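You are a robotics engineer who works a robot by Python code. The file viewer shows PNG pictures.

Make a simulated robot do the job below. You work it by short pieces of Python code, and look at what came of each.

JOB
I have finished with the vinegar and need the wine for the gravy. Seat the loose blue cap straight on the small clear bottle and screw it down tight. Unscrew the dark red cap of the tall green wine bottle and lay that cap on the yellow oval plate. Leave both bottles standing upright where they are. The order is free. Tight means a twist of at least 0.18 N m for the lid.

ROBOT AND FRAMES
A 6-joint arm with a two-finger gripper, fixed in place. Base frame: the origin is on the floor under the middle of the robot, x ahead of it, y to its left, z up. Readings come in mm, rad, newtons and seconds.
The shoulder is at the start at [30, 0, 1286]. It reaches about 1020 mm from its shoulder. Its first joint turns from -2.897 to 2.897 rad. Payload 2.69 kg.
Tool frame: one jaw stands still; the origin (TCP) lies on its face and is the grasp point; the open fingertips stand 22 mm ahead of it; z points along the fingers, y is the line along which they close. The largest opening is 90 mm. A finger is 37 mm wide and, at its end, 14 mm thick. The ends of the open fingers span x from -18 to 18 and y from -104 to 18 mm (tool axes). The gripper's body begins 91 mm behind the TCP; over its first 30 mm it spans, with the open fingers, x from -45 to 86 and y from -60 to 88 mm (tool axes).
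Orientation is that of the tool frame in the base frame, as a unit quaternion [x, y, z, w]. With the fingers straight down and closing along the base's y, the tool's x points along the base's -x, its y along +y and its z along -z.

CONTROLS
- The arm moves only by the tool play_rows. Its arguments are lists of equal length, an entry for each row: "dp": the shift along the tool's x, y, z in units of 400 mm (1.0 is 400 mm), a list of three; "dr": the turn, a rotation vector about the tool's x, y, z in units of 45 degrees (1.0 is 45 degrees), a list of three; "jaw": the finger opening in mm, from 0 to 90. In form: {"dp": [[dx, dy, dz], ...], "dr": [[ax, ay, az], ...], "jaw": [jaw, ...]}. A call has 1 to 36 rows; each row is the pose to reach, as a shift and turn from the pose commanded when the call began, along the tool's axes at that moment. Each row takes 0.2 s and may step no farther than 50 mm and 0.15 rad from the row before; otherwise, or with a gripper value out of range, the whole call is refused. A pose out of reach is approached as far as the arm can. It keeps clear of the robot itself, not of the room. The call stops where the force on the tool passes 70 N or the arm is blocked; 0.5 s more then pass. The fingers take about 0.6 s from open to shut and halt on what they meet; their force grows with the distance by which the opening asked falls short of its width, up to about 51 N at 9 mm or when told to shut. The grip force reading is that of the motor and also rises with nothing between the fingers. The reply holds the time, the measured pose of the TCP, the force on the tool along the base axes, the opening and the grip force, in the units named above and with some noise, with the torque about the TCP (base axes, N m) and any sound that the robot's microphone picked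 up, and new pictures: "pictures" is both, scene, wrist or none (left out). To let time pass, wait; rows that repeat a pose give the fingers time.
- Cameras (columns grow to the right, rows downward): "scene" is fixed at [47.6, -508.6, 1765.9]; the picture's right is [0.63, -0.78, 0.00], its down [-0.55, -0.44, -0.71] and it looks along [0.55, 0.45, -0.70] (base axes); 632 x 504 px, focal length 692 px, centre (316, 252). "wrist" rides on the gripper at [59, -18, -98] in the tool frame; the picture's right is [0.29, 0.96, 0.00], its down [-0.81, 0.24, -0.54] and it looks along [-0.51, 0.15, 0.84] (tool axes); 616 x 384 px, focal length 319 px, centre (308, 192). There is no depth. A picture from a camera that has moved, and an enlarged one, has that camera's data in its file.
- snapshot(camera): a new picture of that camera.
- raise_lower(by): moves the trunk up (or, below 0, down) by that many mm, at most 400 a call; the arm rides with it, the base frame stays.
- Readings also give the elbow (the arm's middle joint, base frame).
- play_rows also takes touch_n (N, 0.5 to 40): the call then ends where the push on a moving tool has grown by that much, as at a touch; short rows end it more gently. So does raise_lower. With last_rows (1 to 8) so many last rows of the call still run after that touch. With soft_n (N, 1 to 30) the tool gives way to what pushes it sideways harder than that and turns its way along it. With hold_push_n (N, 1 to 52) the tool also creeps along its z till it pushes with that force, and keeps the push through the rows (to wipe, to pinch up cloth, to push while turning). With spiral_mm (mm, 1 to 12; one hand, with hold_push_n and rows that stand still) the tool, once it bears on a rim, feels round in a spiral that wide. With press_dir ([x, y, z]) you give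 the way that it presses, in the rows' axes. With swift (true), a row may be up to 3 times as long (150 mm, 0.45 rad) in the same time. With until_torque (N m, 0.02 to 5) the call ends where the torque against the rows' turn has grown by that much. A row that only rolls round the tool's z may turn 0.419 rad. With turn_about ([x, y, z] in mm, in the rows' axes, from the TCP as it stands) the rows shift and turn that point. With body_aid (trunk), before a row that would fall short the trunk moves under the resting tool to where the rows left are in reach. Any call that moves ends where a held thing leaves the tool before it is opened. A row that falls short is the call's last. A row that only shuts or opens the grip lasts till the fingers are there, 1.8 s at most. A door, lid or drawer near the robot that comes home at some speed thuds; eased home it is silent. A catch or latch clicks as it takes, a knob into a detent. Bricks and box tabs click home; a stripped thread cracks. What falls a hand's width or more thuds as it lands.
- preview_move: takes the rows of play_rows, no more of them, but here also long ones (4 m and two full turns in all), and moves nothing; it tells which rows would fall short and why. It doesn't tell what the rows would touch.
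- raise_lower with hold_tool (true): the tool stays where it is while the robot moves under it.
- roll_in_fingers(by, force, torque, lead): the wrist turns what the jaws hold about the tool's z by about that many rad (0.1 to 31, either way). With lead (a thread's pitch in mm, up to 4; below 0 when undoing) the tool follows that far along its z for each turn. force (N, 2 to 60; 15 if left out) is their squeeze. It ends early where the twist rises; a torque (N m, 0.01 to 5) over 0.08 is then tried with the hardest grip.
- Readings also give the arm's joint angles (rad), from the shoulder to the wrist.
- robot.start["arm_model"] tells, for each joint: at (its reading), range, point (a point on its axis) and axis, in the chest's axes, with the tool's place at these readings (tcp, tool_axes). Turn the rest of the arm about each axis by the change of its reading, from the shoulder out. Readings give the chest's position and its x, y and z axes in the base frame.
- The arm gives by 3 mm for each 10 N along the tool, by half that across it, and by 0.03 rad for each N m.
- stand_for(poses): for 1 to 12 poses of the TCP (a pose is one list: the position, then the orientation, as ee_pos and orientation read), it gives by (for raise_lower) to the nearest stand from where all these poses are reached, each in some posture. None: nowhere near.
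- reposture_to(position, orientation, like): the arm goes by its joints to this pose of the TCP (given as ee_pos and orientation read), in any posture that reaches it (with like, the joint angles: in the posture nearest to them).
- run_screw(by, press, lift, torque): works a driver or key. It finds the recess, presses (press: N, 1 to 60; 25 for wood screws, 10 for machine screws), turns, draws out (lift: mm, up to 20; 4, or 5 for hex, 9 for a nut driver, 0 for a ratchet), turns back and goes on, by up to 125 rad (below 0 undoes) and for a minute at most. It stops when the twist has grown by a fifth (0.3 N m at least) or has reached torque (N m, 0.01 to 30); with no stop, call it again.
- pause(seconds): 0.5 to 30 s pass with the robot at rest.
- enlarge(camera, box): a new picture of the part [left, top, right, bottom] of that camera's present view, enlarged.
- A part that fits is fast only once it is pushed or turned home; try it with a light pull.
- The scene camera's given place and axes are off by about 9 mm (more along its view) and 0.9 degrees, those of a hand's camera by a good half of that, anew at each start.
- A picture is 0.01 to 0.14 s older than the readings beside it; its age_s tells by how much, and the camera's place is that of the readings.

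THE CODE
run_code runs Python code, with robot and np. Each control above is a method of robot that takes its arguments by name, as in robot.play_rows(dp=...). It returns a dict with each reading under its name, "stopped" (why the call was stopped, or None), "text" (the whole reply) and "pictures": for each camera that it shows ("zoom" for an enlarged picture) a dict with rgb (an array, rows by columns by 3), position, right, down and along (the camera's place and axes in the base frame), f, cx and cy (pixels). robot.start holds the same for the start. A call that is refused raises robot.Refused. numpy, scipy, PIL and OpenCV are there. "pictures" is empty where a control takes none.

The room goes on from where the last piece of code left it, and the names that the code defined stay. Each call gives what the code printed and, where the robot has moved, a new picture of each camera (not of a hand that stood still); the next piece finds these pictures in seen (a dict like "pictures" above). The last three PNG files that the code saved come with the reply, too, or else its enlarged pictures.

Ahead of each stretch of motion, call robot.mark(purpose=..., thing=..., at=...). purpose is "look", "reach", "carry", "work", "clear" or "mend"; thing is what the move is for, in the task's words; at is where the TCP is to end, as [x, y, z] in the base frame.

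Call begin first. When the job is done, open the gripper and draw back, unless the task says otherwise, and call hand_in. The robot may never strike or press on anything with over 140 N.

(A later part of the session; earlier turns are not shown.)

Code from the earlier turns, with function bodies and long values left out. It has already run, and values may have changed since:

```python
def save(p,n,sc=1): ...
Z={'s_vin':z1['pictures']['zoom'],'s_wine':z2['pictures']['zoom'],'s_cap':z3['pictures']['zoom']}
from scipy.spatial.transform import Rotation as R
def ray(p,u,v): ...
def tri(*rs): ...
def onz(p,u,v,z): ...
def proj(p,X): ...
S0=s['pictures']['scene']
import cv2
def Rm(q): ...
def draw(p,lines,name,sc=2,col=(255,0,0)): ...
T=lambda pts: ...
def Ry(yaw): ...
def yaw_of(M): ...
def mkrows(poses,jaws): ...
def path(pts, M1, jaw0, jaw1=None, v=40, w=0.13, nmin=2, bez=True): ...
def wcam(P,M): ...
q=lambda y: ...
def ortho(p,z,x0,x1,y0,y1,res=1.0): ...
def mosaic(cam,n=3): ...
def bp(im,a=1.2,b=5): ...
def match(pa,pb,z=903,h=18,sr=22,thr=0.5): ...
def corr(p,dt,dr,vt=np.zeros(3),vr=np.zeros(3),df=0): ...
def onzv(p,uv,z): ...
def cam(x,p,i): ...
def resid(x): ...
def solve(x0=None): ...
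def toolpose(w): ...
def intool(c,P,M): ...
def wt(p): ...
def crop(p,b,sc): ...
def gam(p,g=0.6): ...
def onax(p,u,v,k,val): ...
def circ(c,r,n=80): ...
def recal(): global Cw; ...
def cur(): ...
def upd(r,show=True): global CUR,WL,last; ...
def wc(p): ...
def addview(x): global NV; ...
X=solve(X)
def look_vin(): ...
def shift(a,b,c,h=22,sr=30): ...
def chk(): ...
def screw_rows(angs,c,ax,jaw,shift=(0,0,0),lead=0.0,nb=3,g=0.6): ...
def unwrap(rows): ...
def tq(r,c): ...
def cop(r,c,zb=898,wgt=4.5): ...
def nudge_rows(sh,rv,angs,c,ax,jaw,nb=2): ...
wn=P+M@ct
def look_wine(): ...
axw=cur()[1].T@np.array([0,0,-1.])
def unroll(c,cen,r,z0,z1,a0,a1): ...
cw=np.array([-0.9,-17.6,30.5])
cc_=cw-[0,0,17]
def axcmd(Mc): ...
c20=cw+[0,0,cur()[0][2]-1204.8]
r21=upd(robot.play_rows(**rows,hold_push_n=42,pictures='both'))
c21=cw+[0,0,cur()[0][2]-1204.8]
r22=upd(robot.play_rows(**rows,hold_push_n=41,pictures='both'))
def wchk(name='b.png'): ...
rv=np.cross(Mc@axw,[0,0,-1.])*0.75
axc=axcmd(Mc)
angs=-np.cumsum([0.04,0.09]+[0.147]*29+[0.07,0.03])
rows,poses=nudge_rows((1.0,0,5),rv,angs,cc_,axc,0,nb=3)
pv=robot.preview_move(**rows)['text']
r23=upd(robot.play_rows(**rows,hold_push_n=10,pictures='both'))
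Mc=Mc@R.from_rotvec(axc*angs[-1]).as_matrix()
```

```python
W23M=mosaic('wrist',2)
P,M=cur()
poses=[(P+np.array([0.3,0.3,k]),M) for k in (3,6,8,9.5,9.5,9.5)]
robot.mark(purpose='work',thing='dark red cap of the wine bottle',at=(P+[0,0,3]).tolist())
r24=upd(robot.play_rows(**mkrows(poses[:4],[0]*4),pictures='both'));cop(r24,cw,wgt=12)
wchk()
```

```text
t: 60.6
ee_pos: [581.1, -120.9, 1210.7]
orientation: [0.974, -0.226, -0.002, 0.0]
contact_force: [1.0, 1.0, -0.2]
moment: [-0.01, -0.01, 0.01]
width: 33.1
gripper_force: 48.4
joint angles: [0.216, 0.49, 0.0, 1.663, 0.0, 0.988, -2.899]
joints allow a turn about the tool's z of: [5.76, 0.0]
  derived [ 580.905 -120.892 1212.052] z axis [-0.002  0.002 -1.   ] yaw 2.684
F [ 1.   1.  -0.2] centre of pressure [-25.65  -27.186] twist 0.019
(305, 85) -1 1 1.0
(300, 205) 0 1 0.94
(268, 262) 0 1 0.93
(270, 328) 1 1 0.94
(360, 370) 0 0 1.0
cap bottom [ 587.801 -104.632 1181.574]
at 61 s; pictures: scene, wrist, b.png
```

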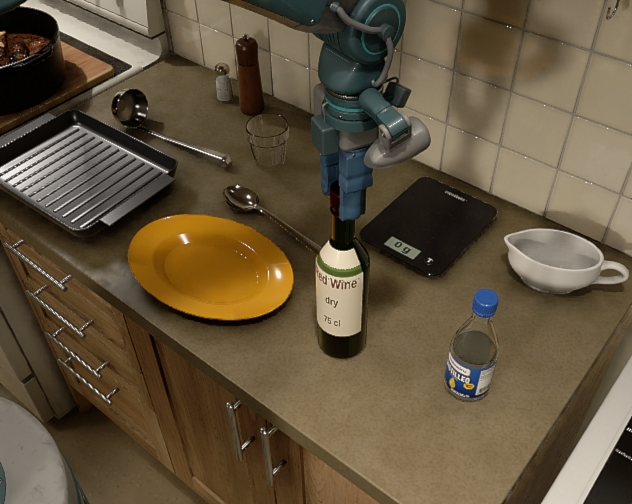

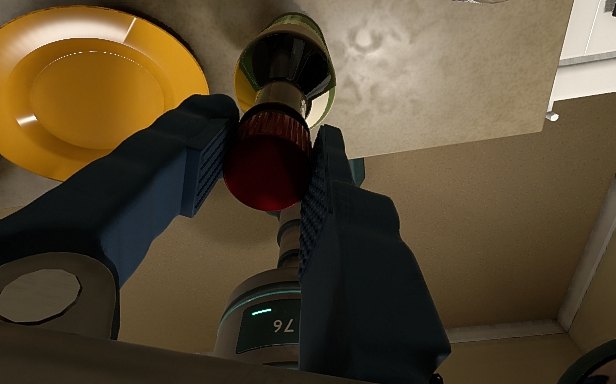

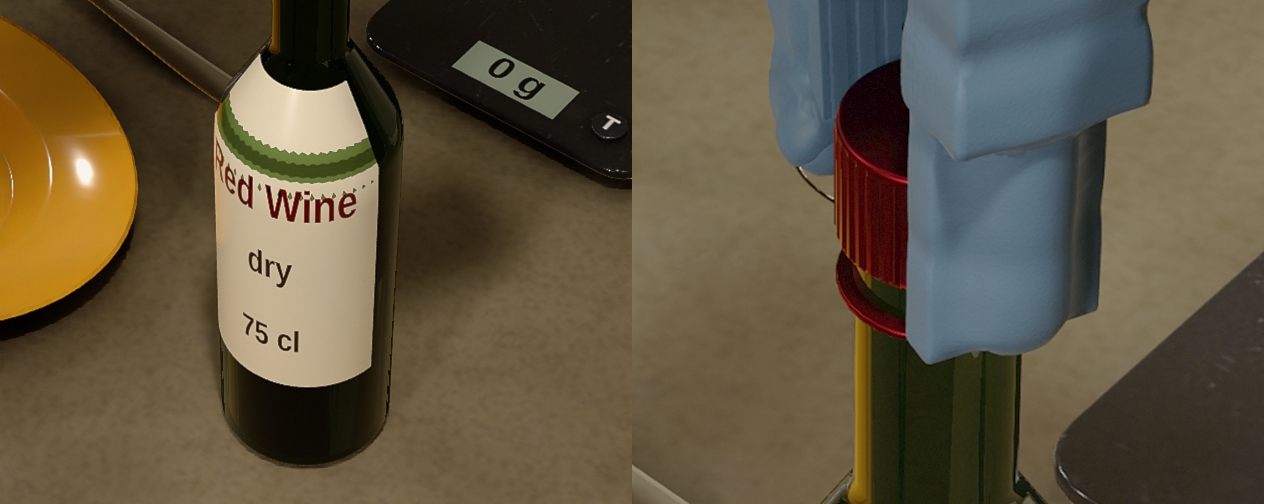

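```python
W24=WL
Z['w24p']=robot.enlarge(camera='wrist',box=[0,0,230,190])['pictures']['zoom']
Z['s24p']=robot.enlarge(camera='scene',box=[115,195,305,340])['pictures']['zoom']
bx=(440,700,-40,320)
ims=[ortho(c,905,*bx,res=0.5) for c in (wc(Z['w24p']),cam(X,Z['s24p'],-1),cam(X,Z['w_plate'],0))]
for im in ims:
    for x in range(450,700,50):cv2.line(im,(0,(700-x)*2),(720,(700-x)*2),(0,0,255),1)
    for y in range(0,320,50):cv2.line(im,((320-y)*2,0),((320-y)*2,520),(0,0,255),1)
save(np.hstack(ims),'a.png')
```

```text
at 61 s; pictures: none, as the robot has not moved
```

```python
save(np.hstack(ims),'plate_top.png');print(len(ims))
```

```text
3
at 61 s; pictures: none, as the robot has not moved
```

View /workdir/runs/start0/plate_top.png

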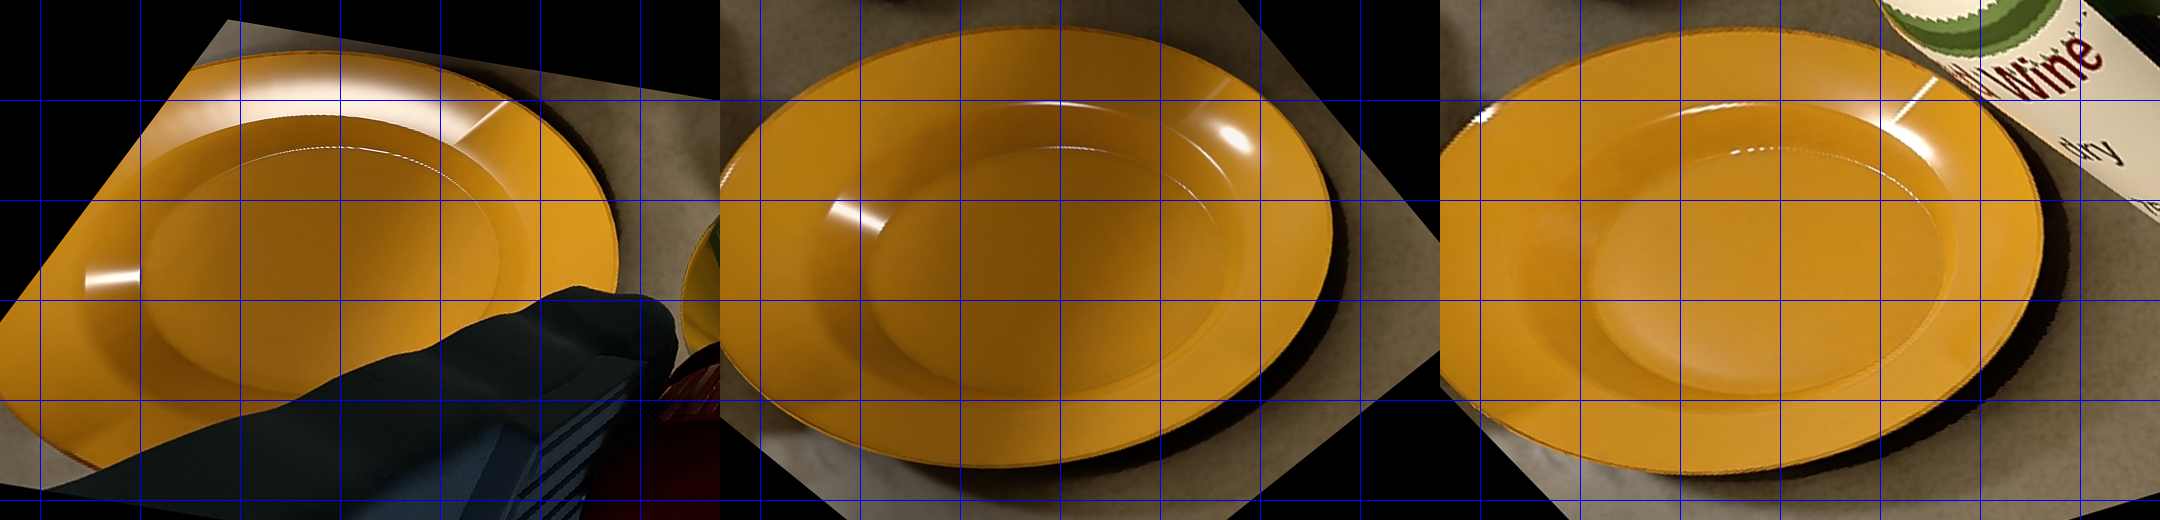

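```python
P,M=cur();M1=Ry(2.68)
Tg=np.array([565,157,0])-M1@cw;Tg[2]=953
pre=[(P+np.array([0.5,0.5,k]),M) for k in (4,10,18,28)]
CUR=(pre[-1][0],M)
_,ps=path([P+[0,0,110],(572,90,1300),(Tg[0],Tg[1]+5,1220),Tg],M1,0,v=36)
CUR=(P,M);poses=pre+ps
ok=True
for p,m in poses:
    egg=np.array([p+m@[x,y,-85] for x in(-50,0,50) for y in (50,90,125)]);d=np.linalg.norm(egg[:,:2]-wn[:2],axis=1).min()
    f=p+m@[0,10,35];df=np.linalg.norm(f[:2]-wn[:2])
    print(p.round(),'bulge',round(d),round(egg[0,2]),'finger',round(df),round(f[2]))
    ok&=(egg[0,2]>1230 or d>70)
rows=mkrows(poses,[0]*len(poses))
pv=robot.preview_move(**rows)['text'];print(pv);assert ok and pv.startswith('every')
robot.mark(purpose='carry',thing='dark red cap of the wine bottle',at=Tg.tolist())
r25=upd(robot.play_rows(**rows,pictures='both'))
```

```text
[ 581. -120. 1216.] bulge 67 1301 finger 27 1181
[ 581. -120. 1222.] bulge 67 1307 finger 27 1187
[ 581. -120. 1230.] bulge 67 1315 finger 27 1195
[ 581. -120. 1240.] bulge 67 1325 finger 27 1205
[ 581. -118. 1253.] bulge 65 1339 finger 25 1218
[ 580. -100. 1274.] bulge 50 1359 finger 14 1239
[ 578.  -68. 1285.] bulge 33 1370 finger 32 1250
[ 576.  -34. 1285.] bulge 11 1370 finger 64 1250
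[ 574.   -0. 1279.] bulge 10 1364 finger 98 1244
[ 571.   31. 1266.] bulge 28 1351 finger 129 1231
[ 569.   60. 1247.] bulge 43 1332 finger 158 1212
[ 566.   84. 1223.] bulge 64 1308 finger 182 1188
[ 564.  103. 1194.] bulge 81 1279 finger 201 1159
[ 562.  117. 1163.] bulge 95 1248 finger 215 1128
[ 561.  127. 1130.] bulge 105 1215 finger 225 1095
[ 560.  134. 1097.] bulge 112 1182 finger 232 1062
[ 559.  138. 1063.] bulge 116 1148 finger 236 1028
[ 558.  140. 1028.] bulge 118 1113 finger 239 993
[558. 141. 994.] bulge 119 1079 finger 240 959
[558. 141. 967.] bulge 119 1052 finger 240 932
[558. 141. 953.] bulge 119 1038 finger 239 918
every row is in reach
t: 65.8
ee_pos: [559.1, 141.1, 949.2]
orientation: [0.973, -0.23, 0.002, 0.002]
contact_force: [0.2, -0.6, -0.3]
moment: [0.01, 0.01, -0.01]
width: 33.1
gripper_force: 48.0
joint angles: [-0.264, 0.895, 0.0, 1.785, -0.012, 0.456, -2.402]
joints allow a turn about the tool's z of: [5.411, -0.524]
  derived [558.453 141.159 950.059] z axis [ 0.002 -0.004 -1.   ] yaw 2.677
at 66 s; pictures: scene, wrist
```

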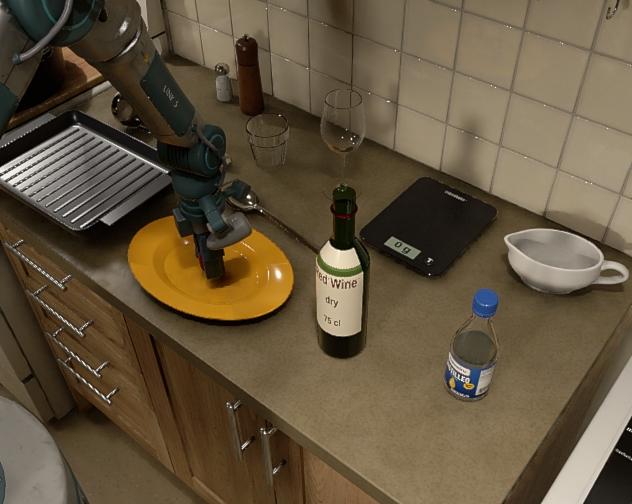

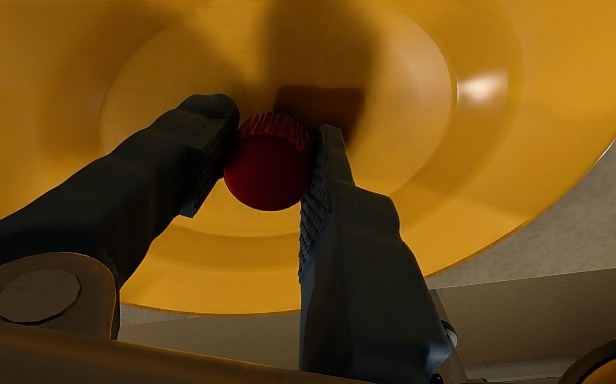

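```python
P,M=cur()
poses=[(P-[0,0,k],M) for k in np.arange(2,15,1.5)]
robot.mark(purpose='carry',thing='dark red cap of the wine bottle',at=[P[0],P[1],940])
r26=upd(robot.play_rows(**mkrows(poses,[0]*len(poses)),touch_n=2,pictures='both'))
```

```text
t: 68.5
ee_pos: [560.2, 140.6, 937.2]
orientation: [0.973, -0.23, 0.001, 0.001]
contact_force: [1.1, -0.4, 0.3]
moment: [-0.02, 0.01, 0.0]
width: 33.1
gripper_force: 48.4
joint angles: [-0.26, 0.923, 0.0, 1.773, -0.012, 0.44, -2.405]
joints allow a turn about the tool's z of: [5.411, -0.524]
stopped in row 9: the force on the tool changed by as much as was asked; the commanded pose now lies on the row's line, as far along as the tool got
  derived [559.501 140.057 936.777] z axis [ 0.003 -0.004 -1.   ] yaw 2.675
at 69 s; pictures: scene, wrist
```

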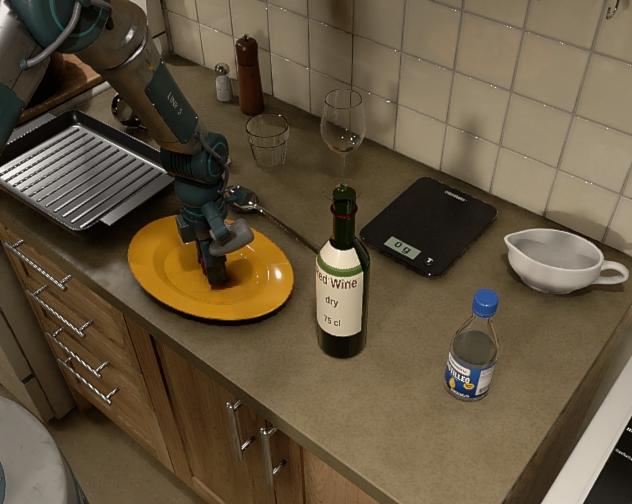

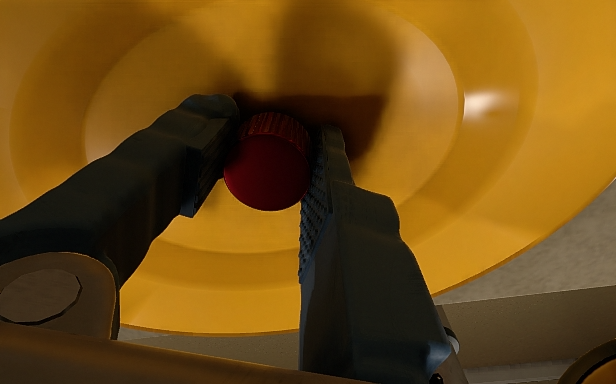

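```python
P,M=cur();poses=[];jaws=[]
for up,dy,j in [(0.5,0,28),(0.7,0,33),(0.7,0,37),(0.7,0,41),(2,2,50),(8,4,56),(25,4,60),(55,4,60),(90,4,60),(120,4,60),(135,4,60)]:
    poses.append((P+[0,0,up]+M[:,1]*dy,M));jaws.append(j)
robot.mark(purpose='clear',thing='dark red cap of the wine bottle',at=poses[-1][0].tolist())
r27=upd(robot.play_rows(**mkrows(poses,jaws),pictures='both'))
a=robot.enlarge(camera='scene',box=[120,175,390,370])['pictures']['zoom']
b=robot.enlarge(camera='scene',box=[410,285,530,410])['pictures']['zoom']
c=robot.enlarge(camera='scene',box=[450,280,520,335])['pictures']['zoom']
save(a,'e1.png',1.5);save(np.hstack([b['rgb'],c['rgb']]),'e2.png');save(np.hstack([S0['rgb'],r27['pictures']['scene']['rgb']]),'e3.png')
```

```text
t: 71.4
ee_pos: [558.1, 134.9, 1071.2]
orientation: [0.973, -0.231, 0.0, 0.003]
contact_force: [-0.4, -1.0, 0.5]
moment: [-0.03, -0.01, 0.01]
width: 59.9
gripper_force: 0.0
joint angles: [-0.253, 0.658, 0.0, 1.819, -0.007, 0.663, -2.417]
joints allow a turn about the tool's z of: [5.411, -0.524]
  derived [ 559.193  137.11  1072.725] z axis [-0.001 -0.004 -1.   ] yaw 2.675
at 71 s; pictures: scene, wrist, e1.png, e2.png, e3.png
```

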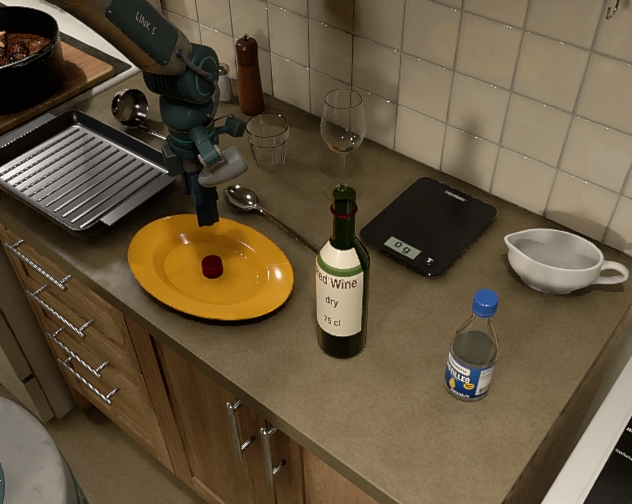

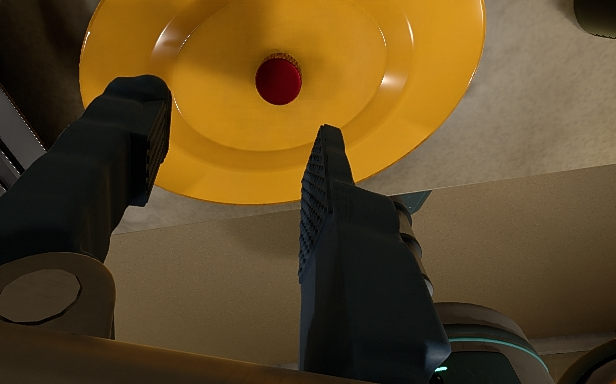

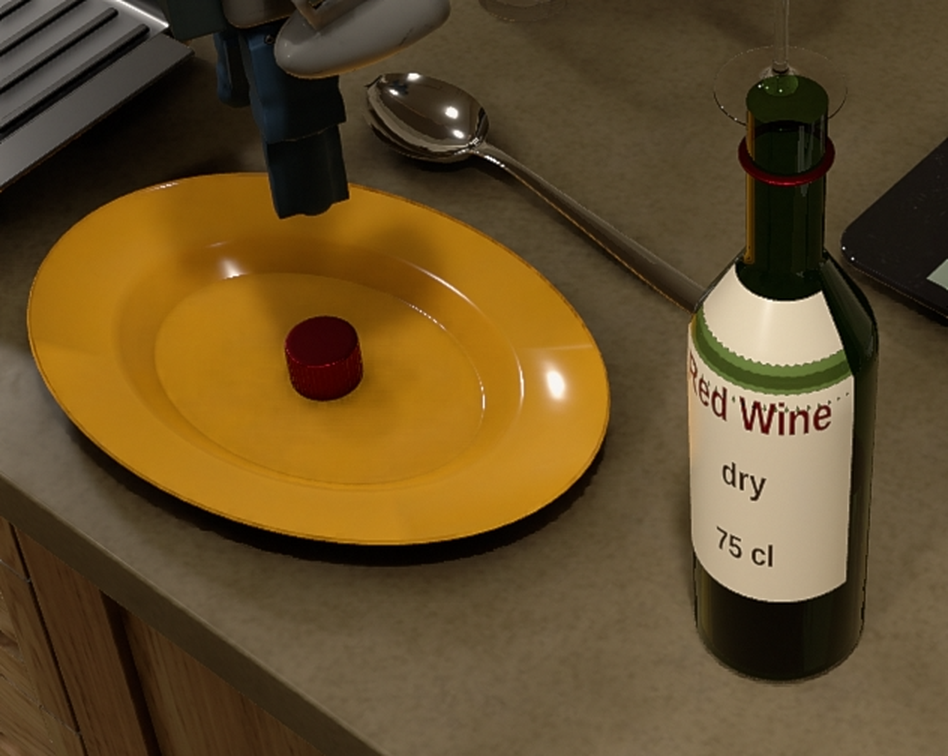

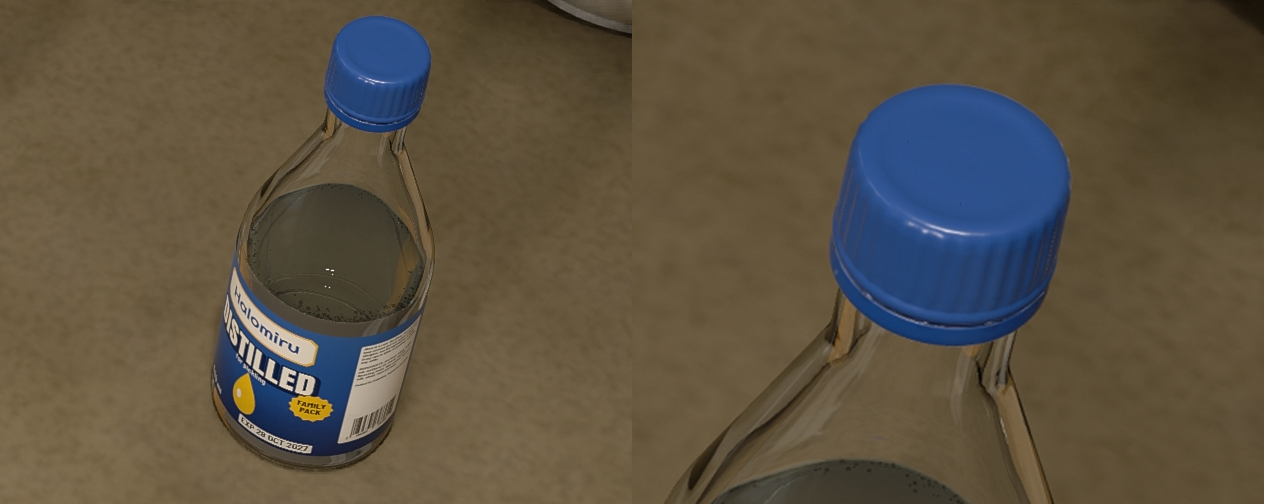

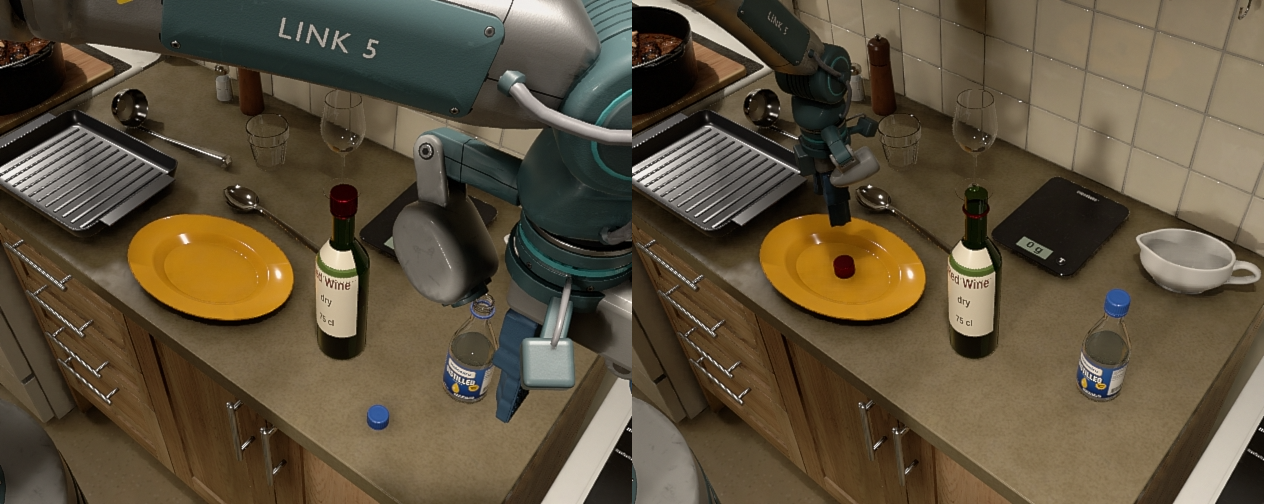

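Request:
hand_in()

```text
Handed in.
```

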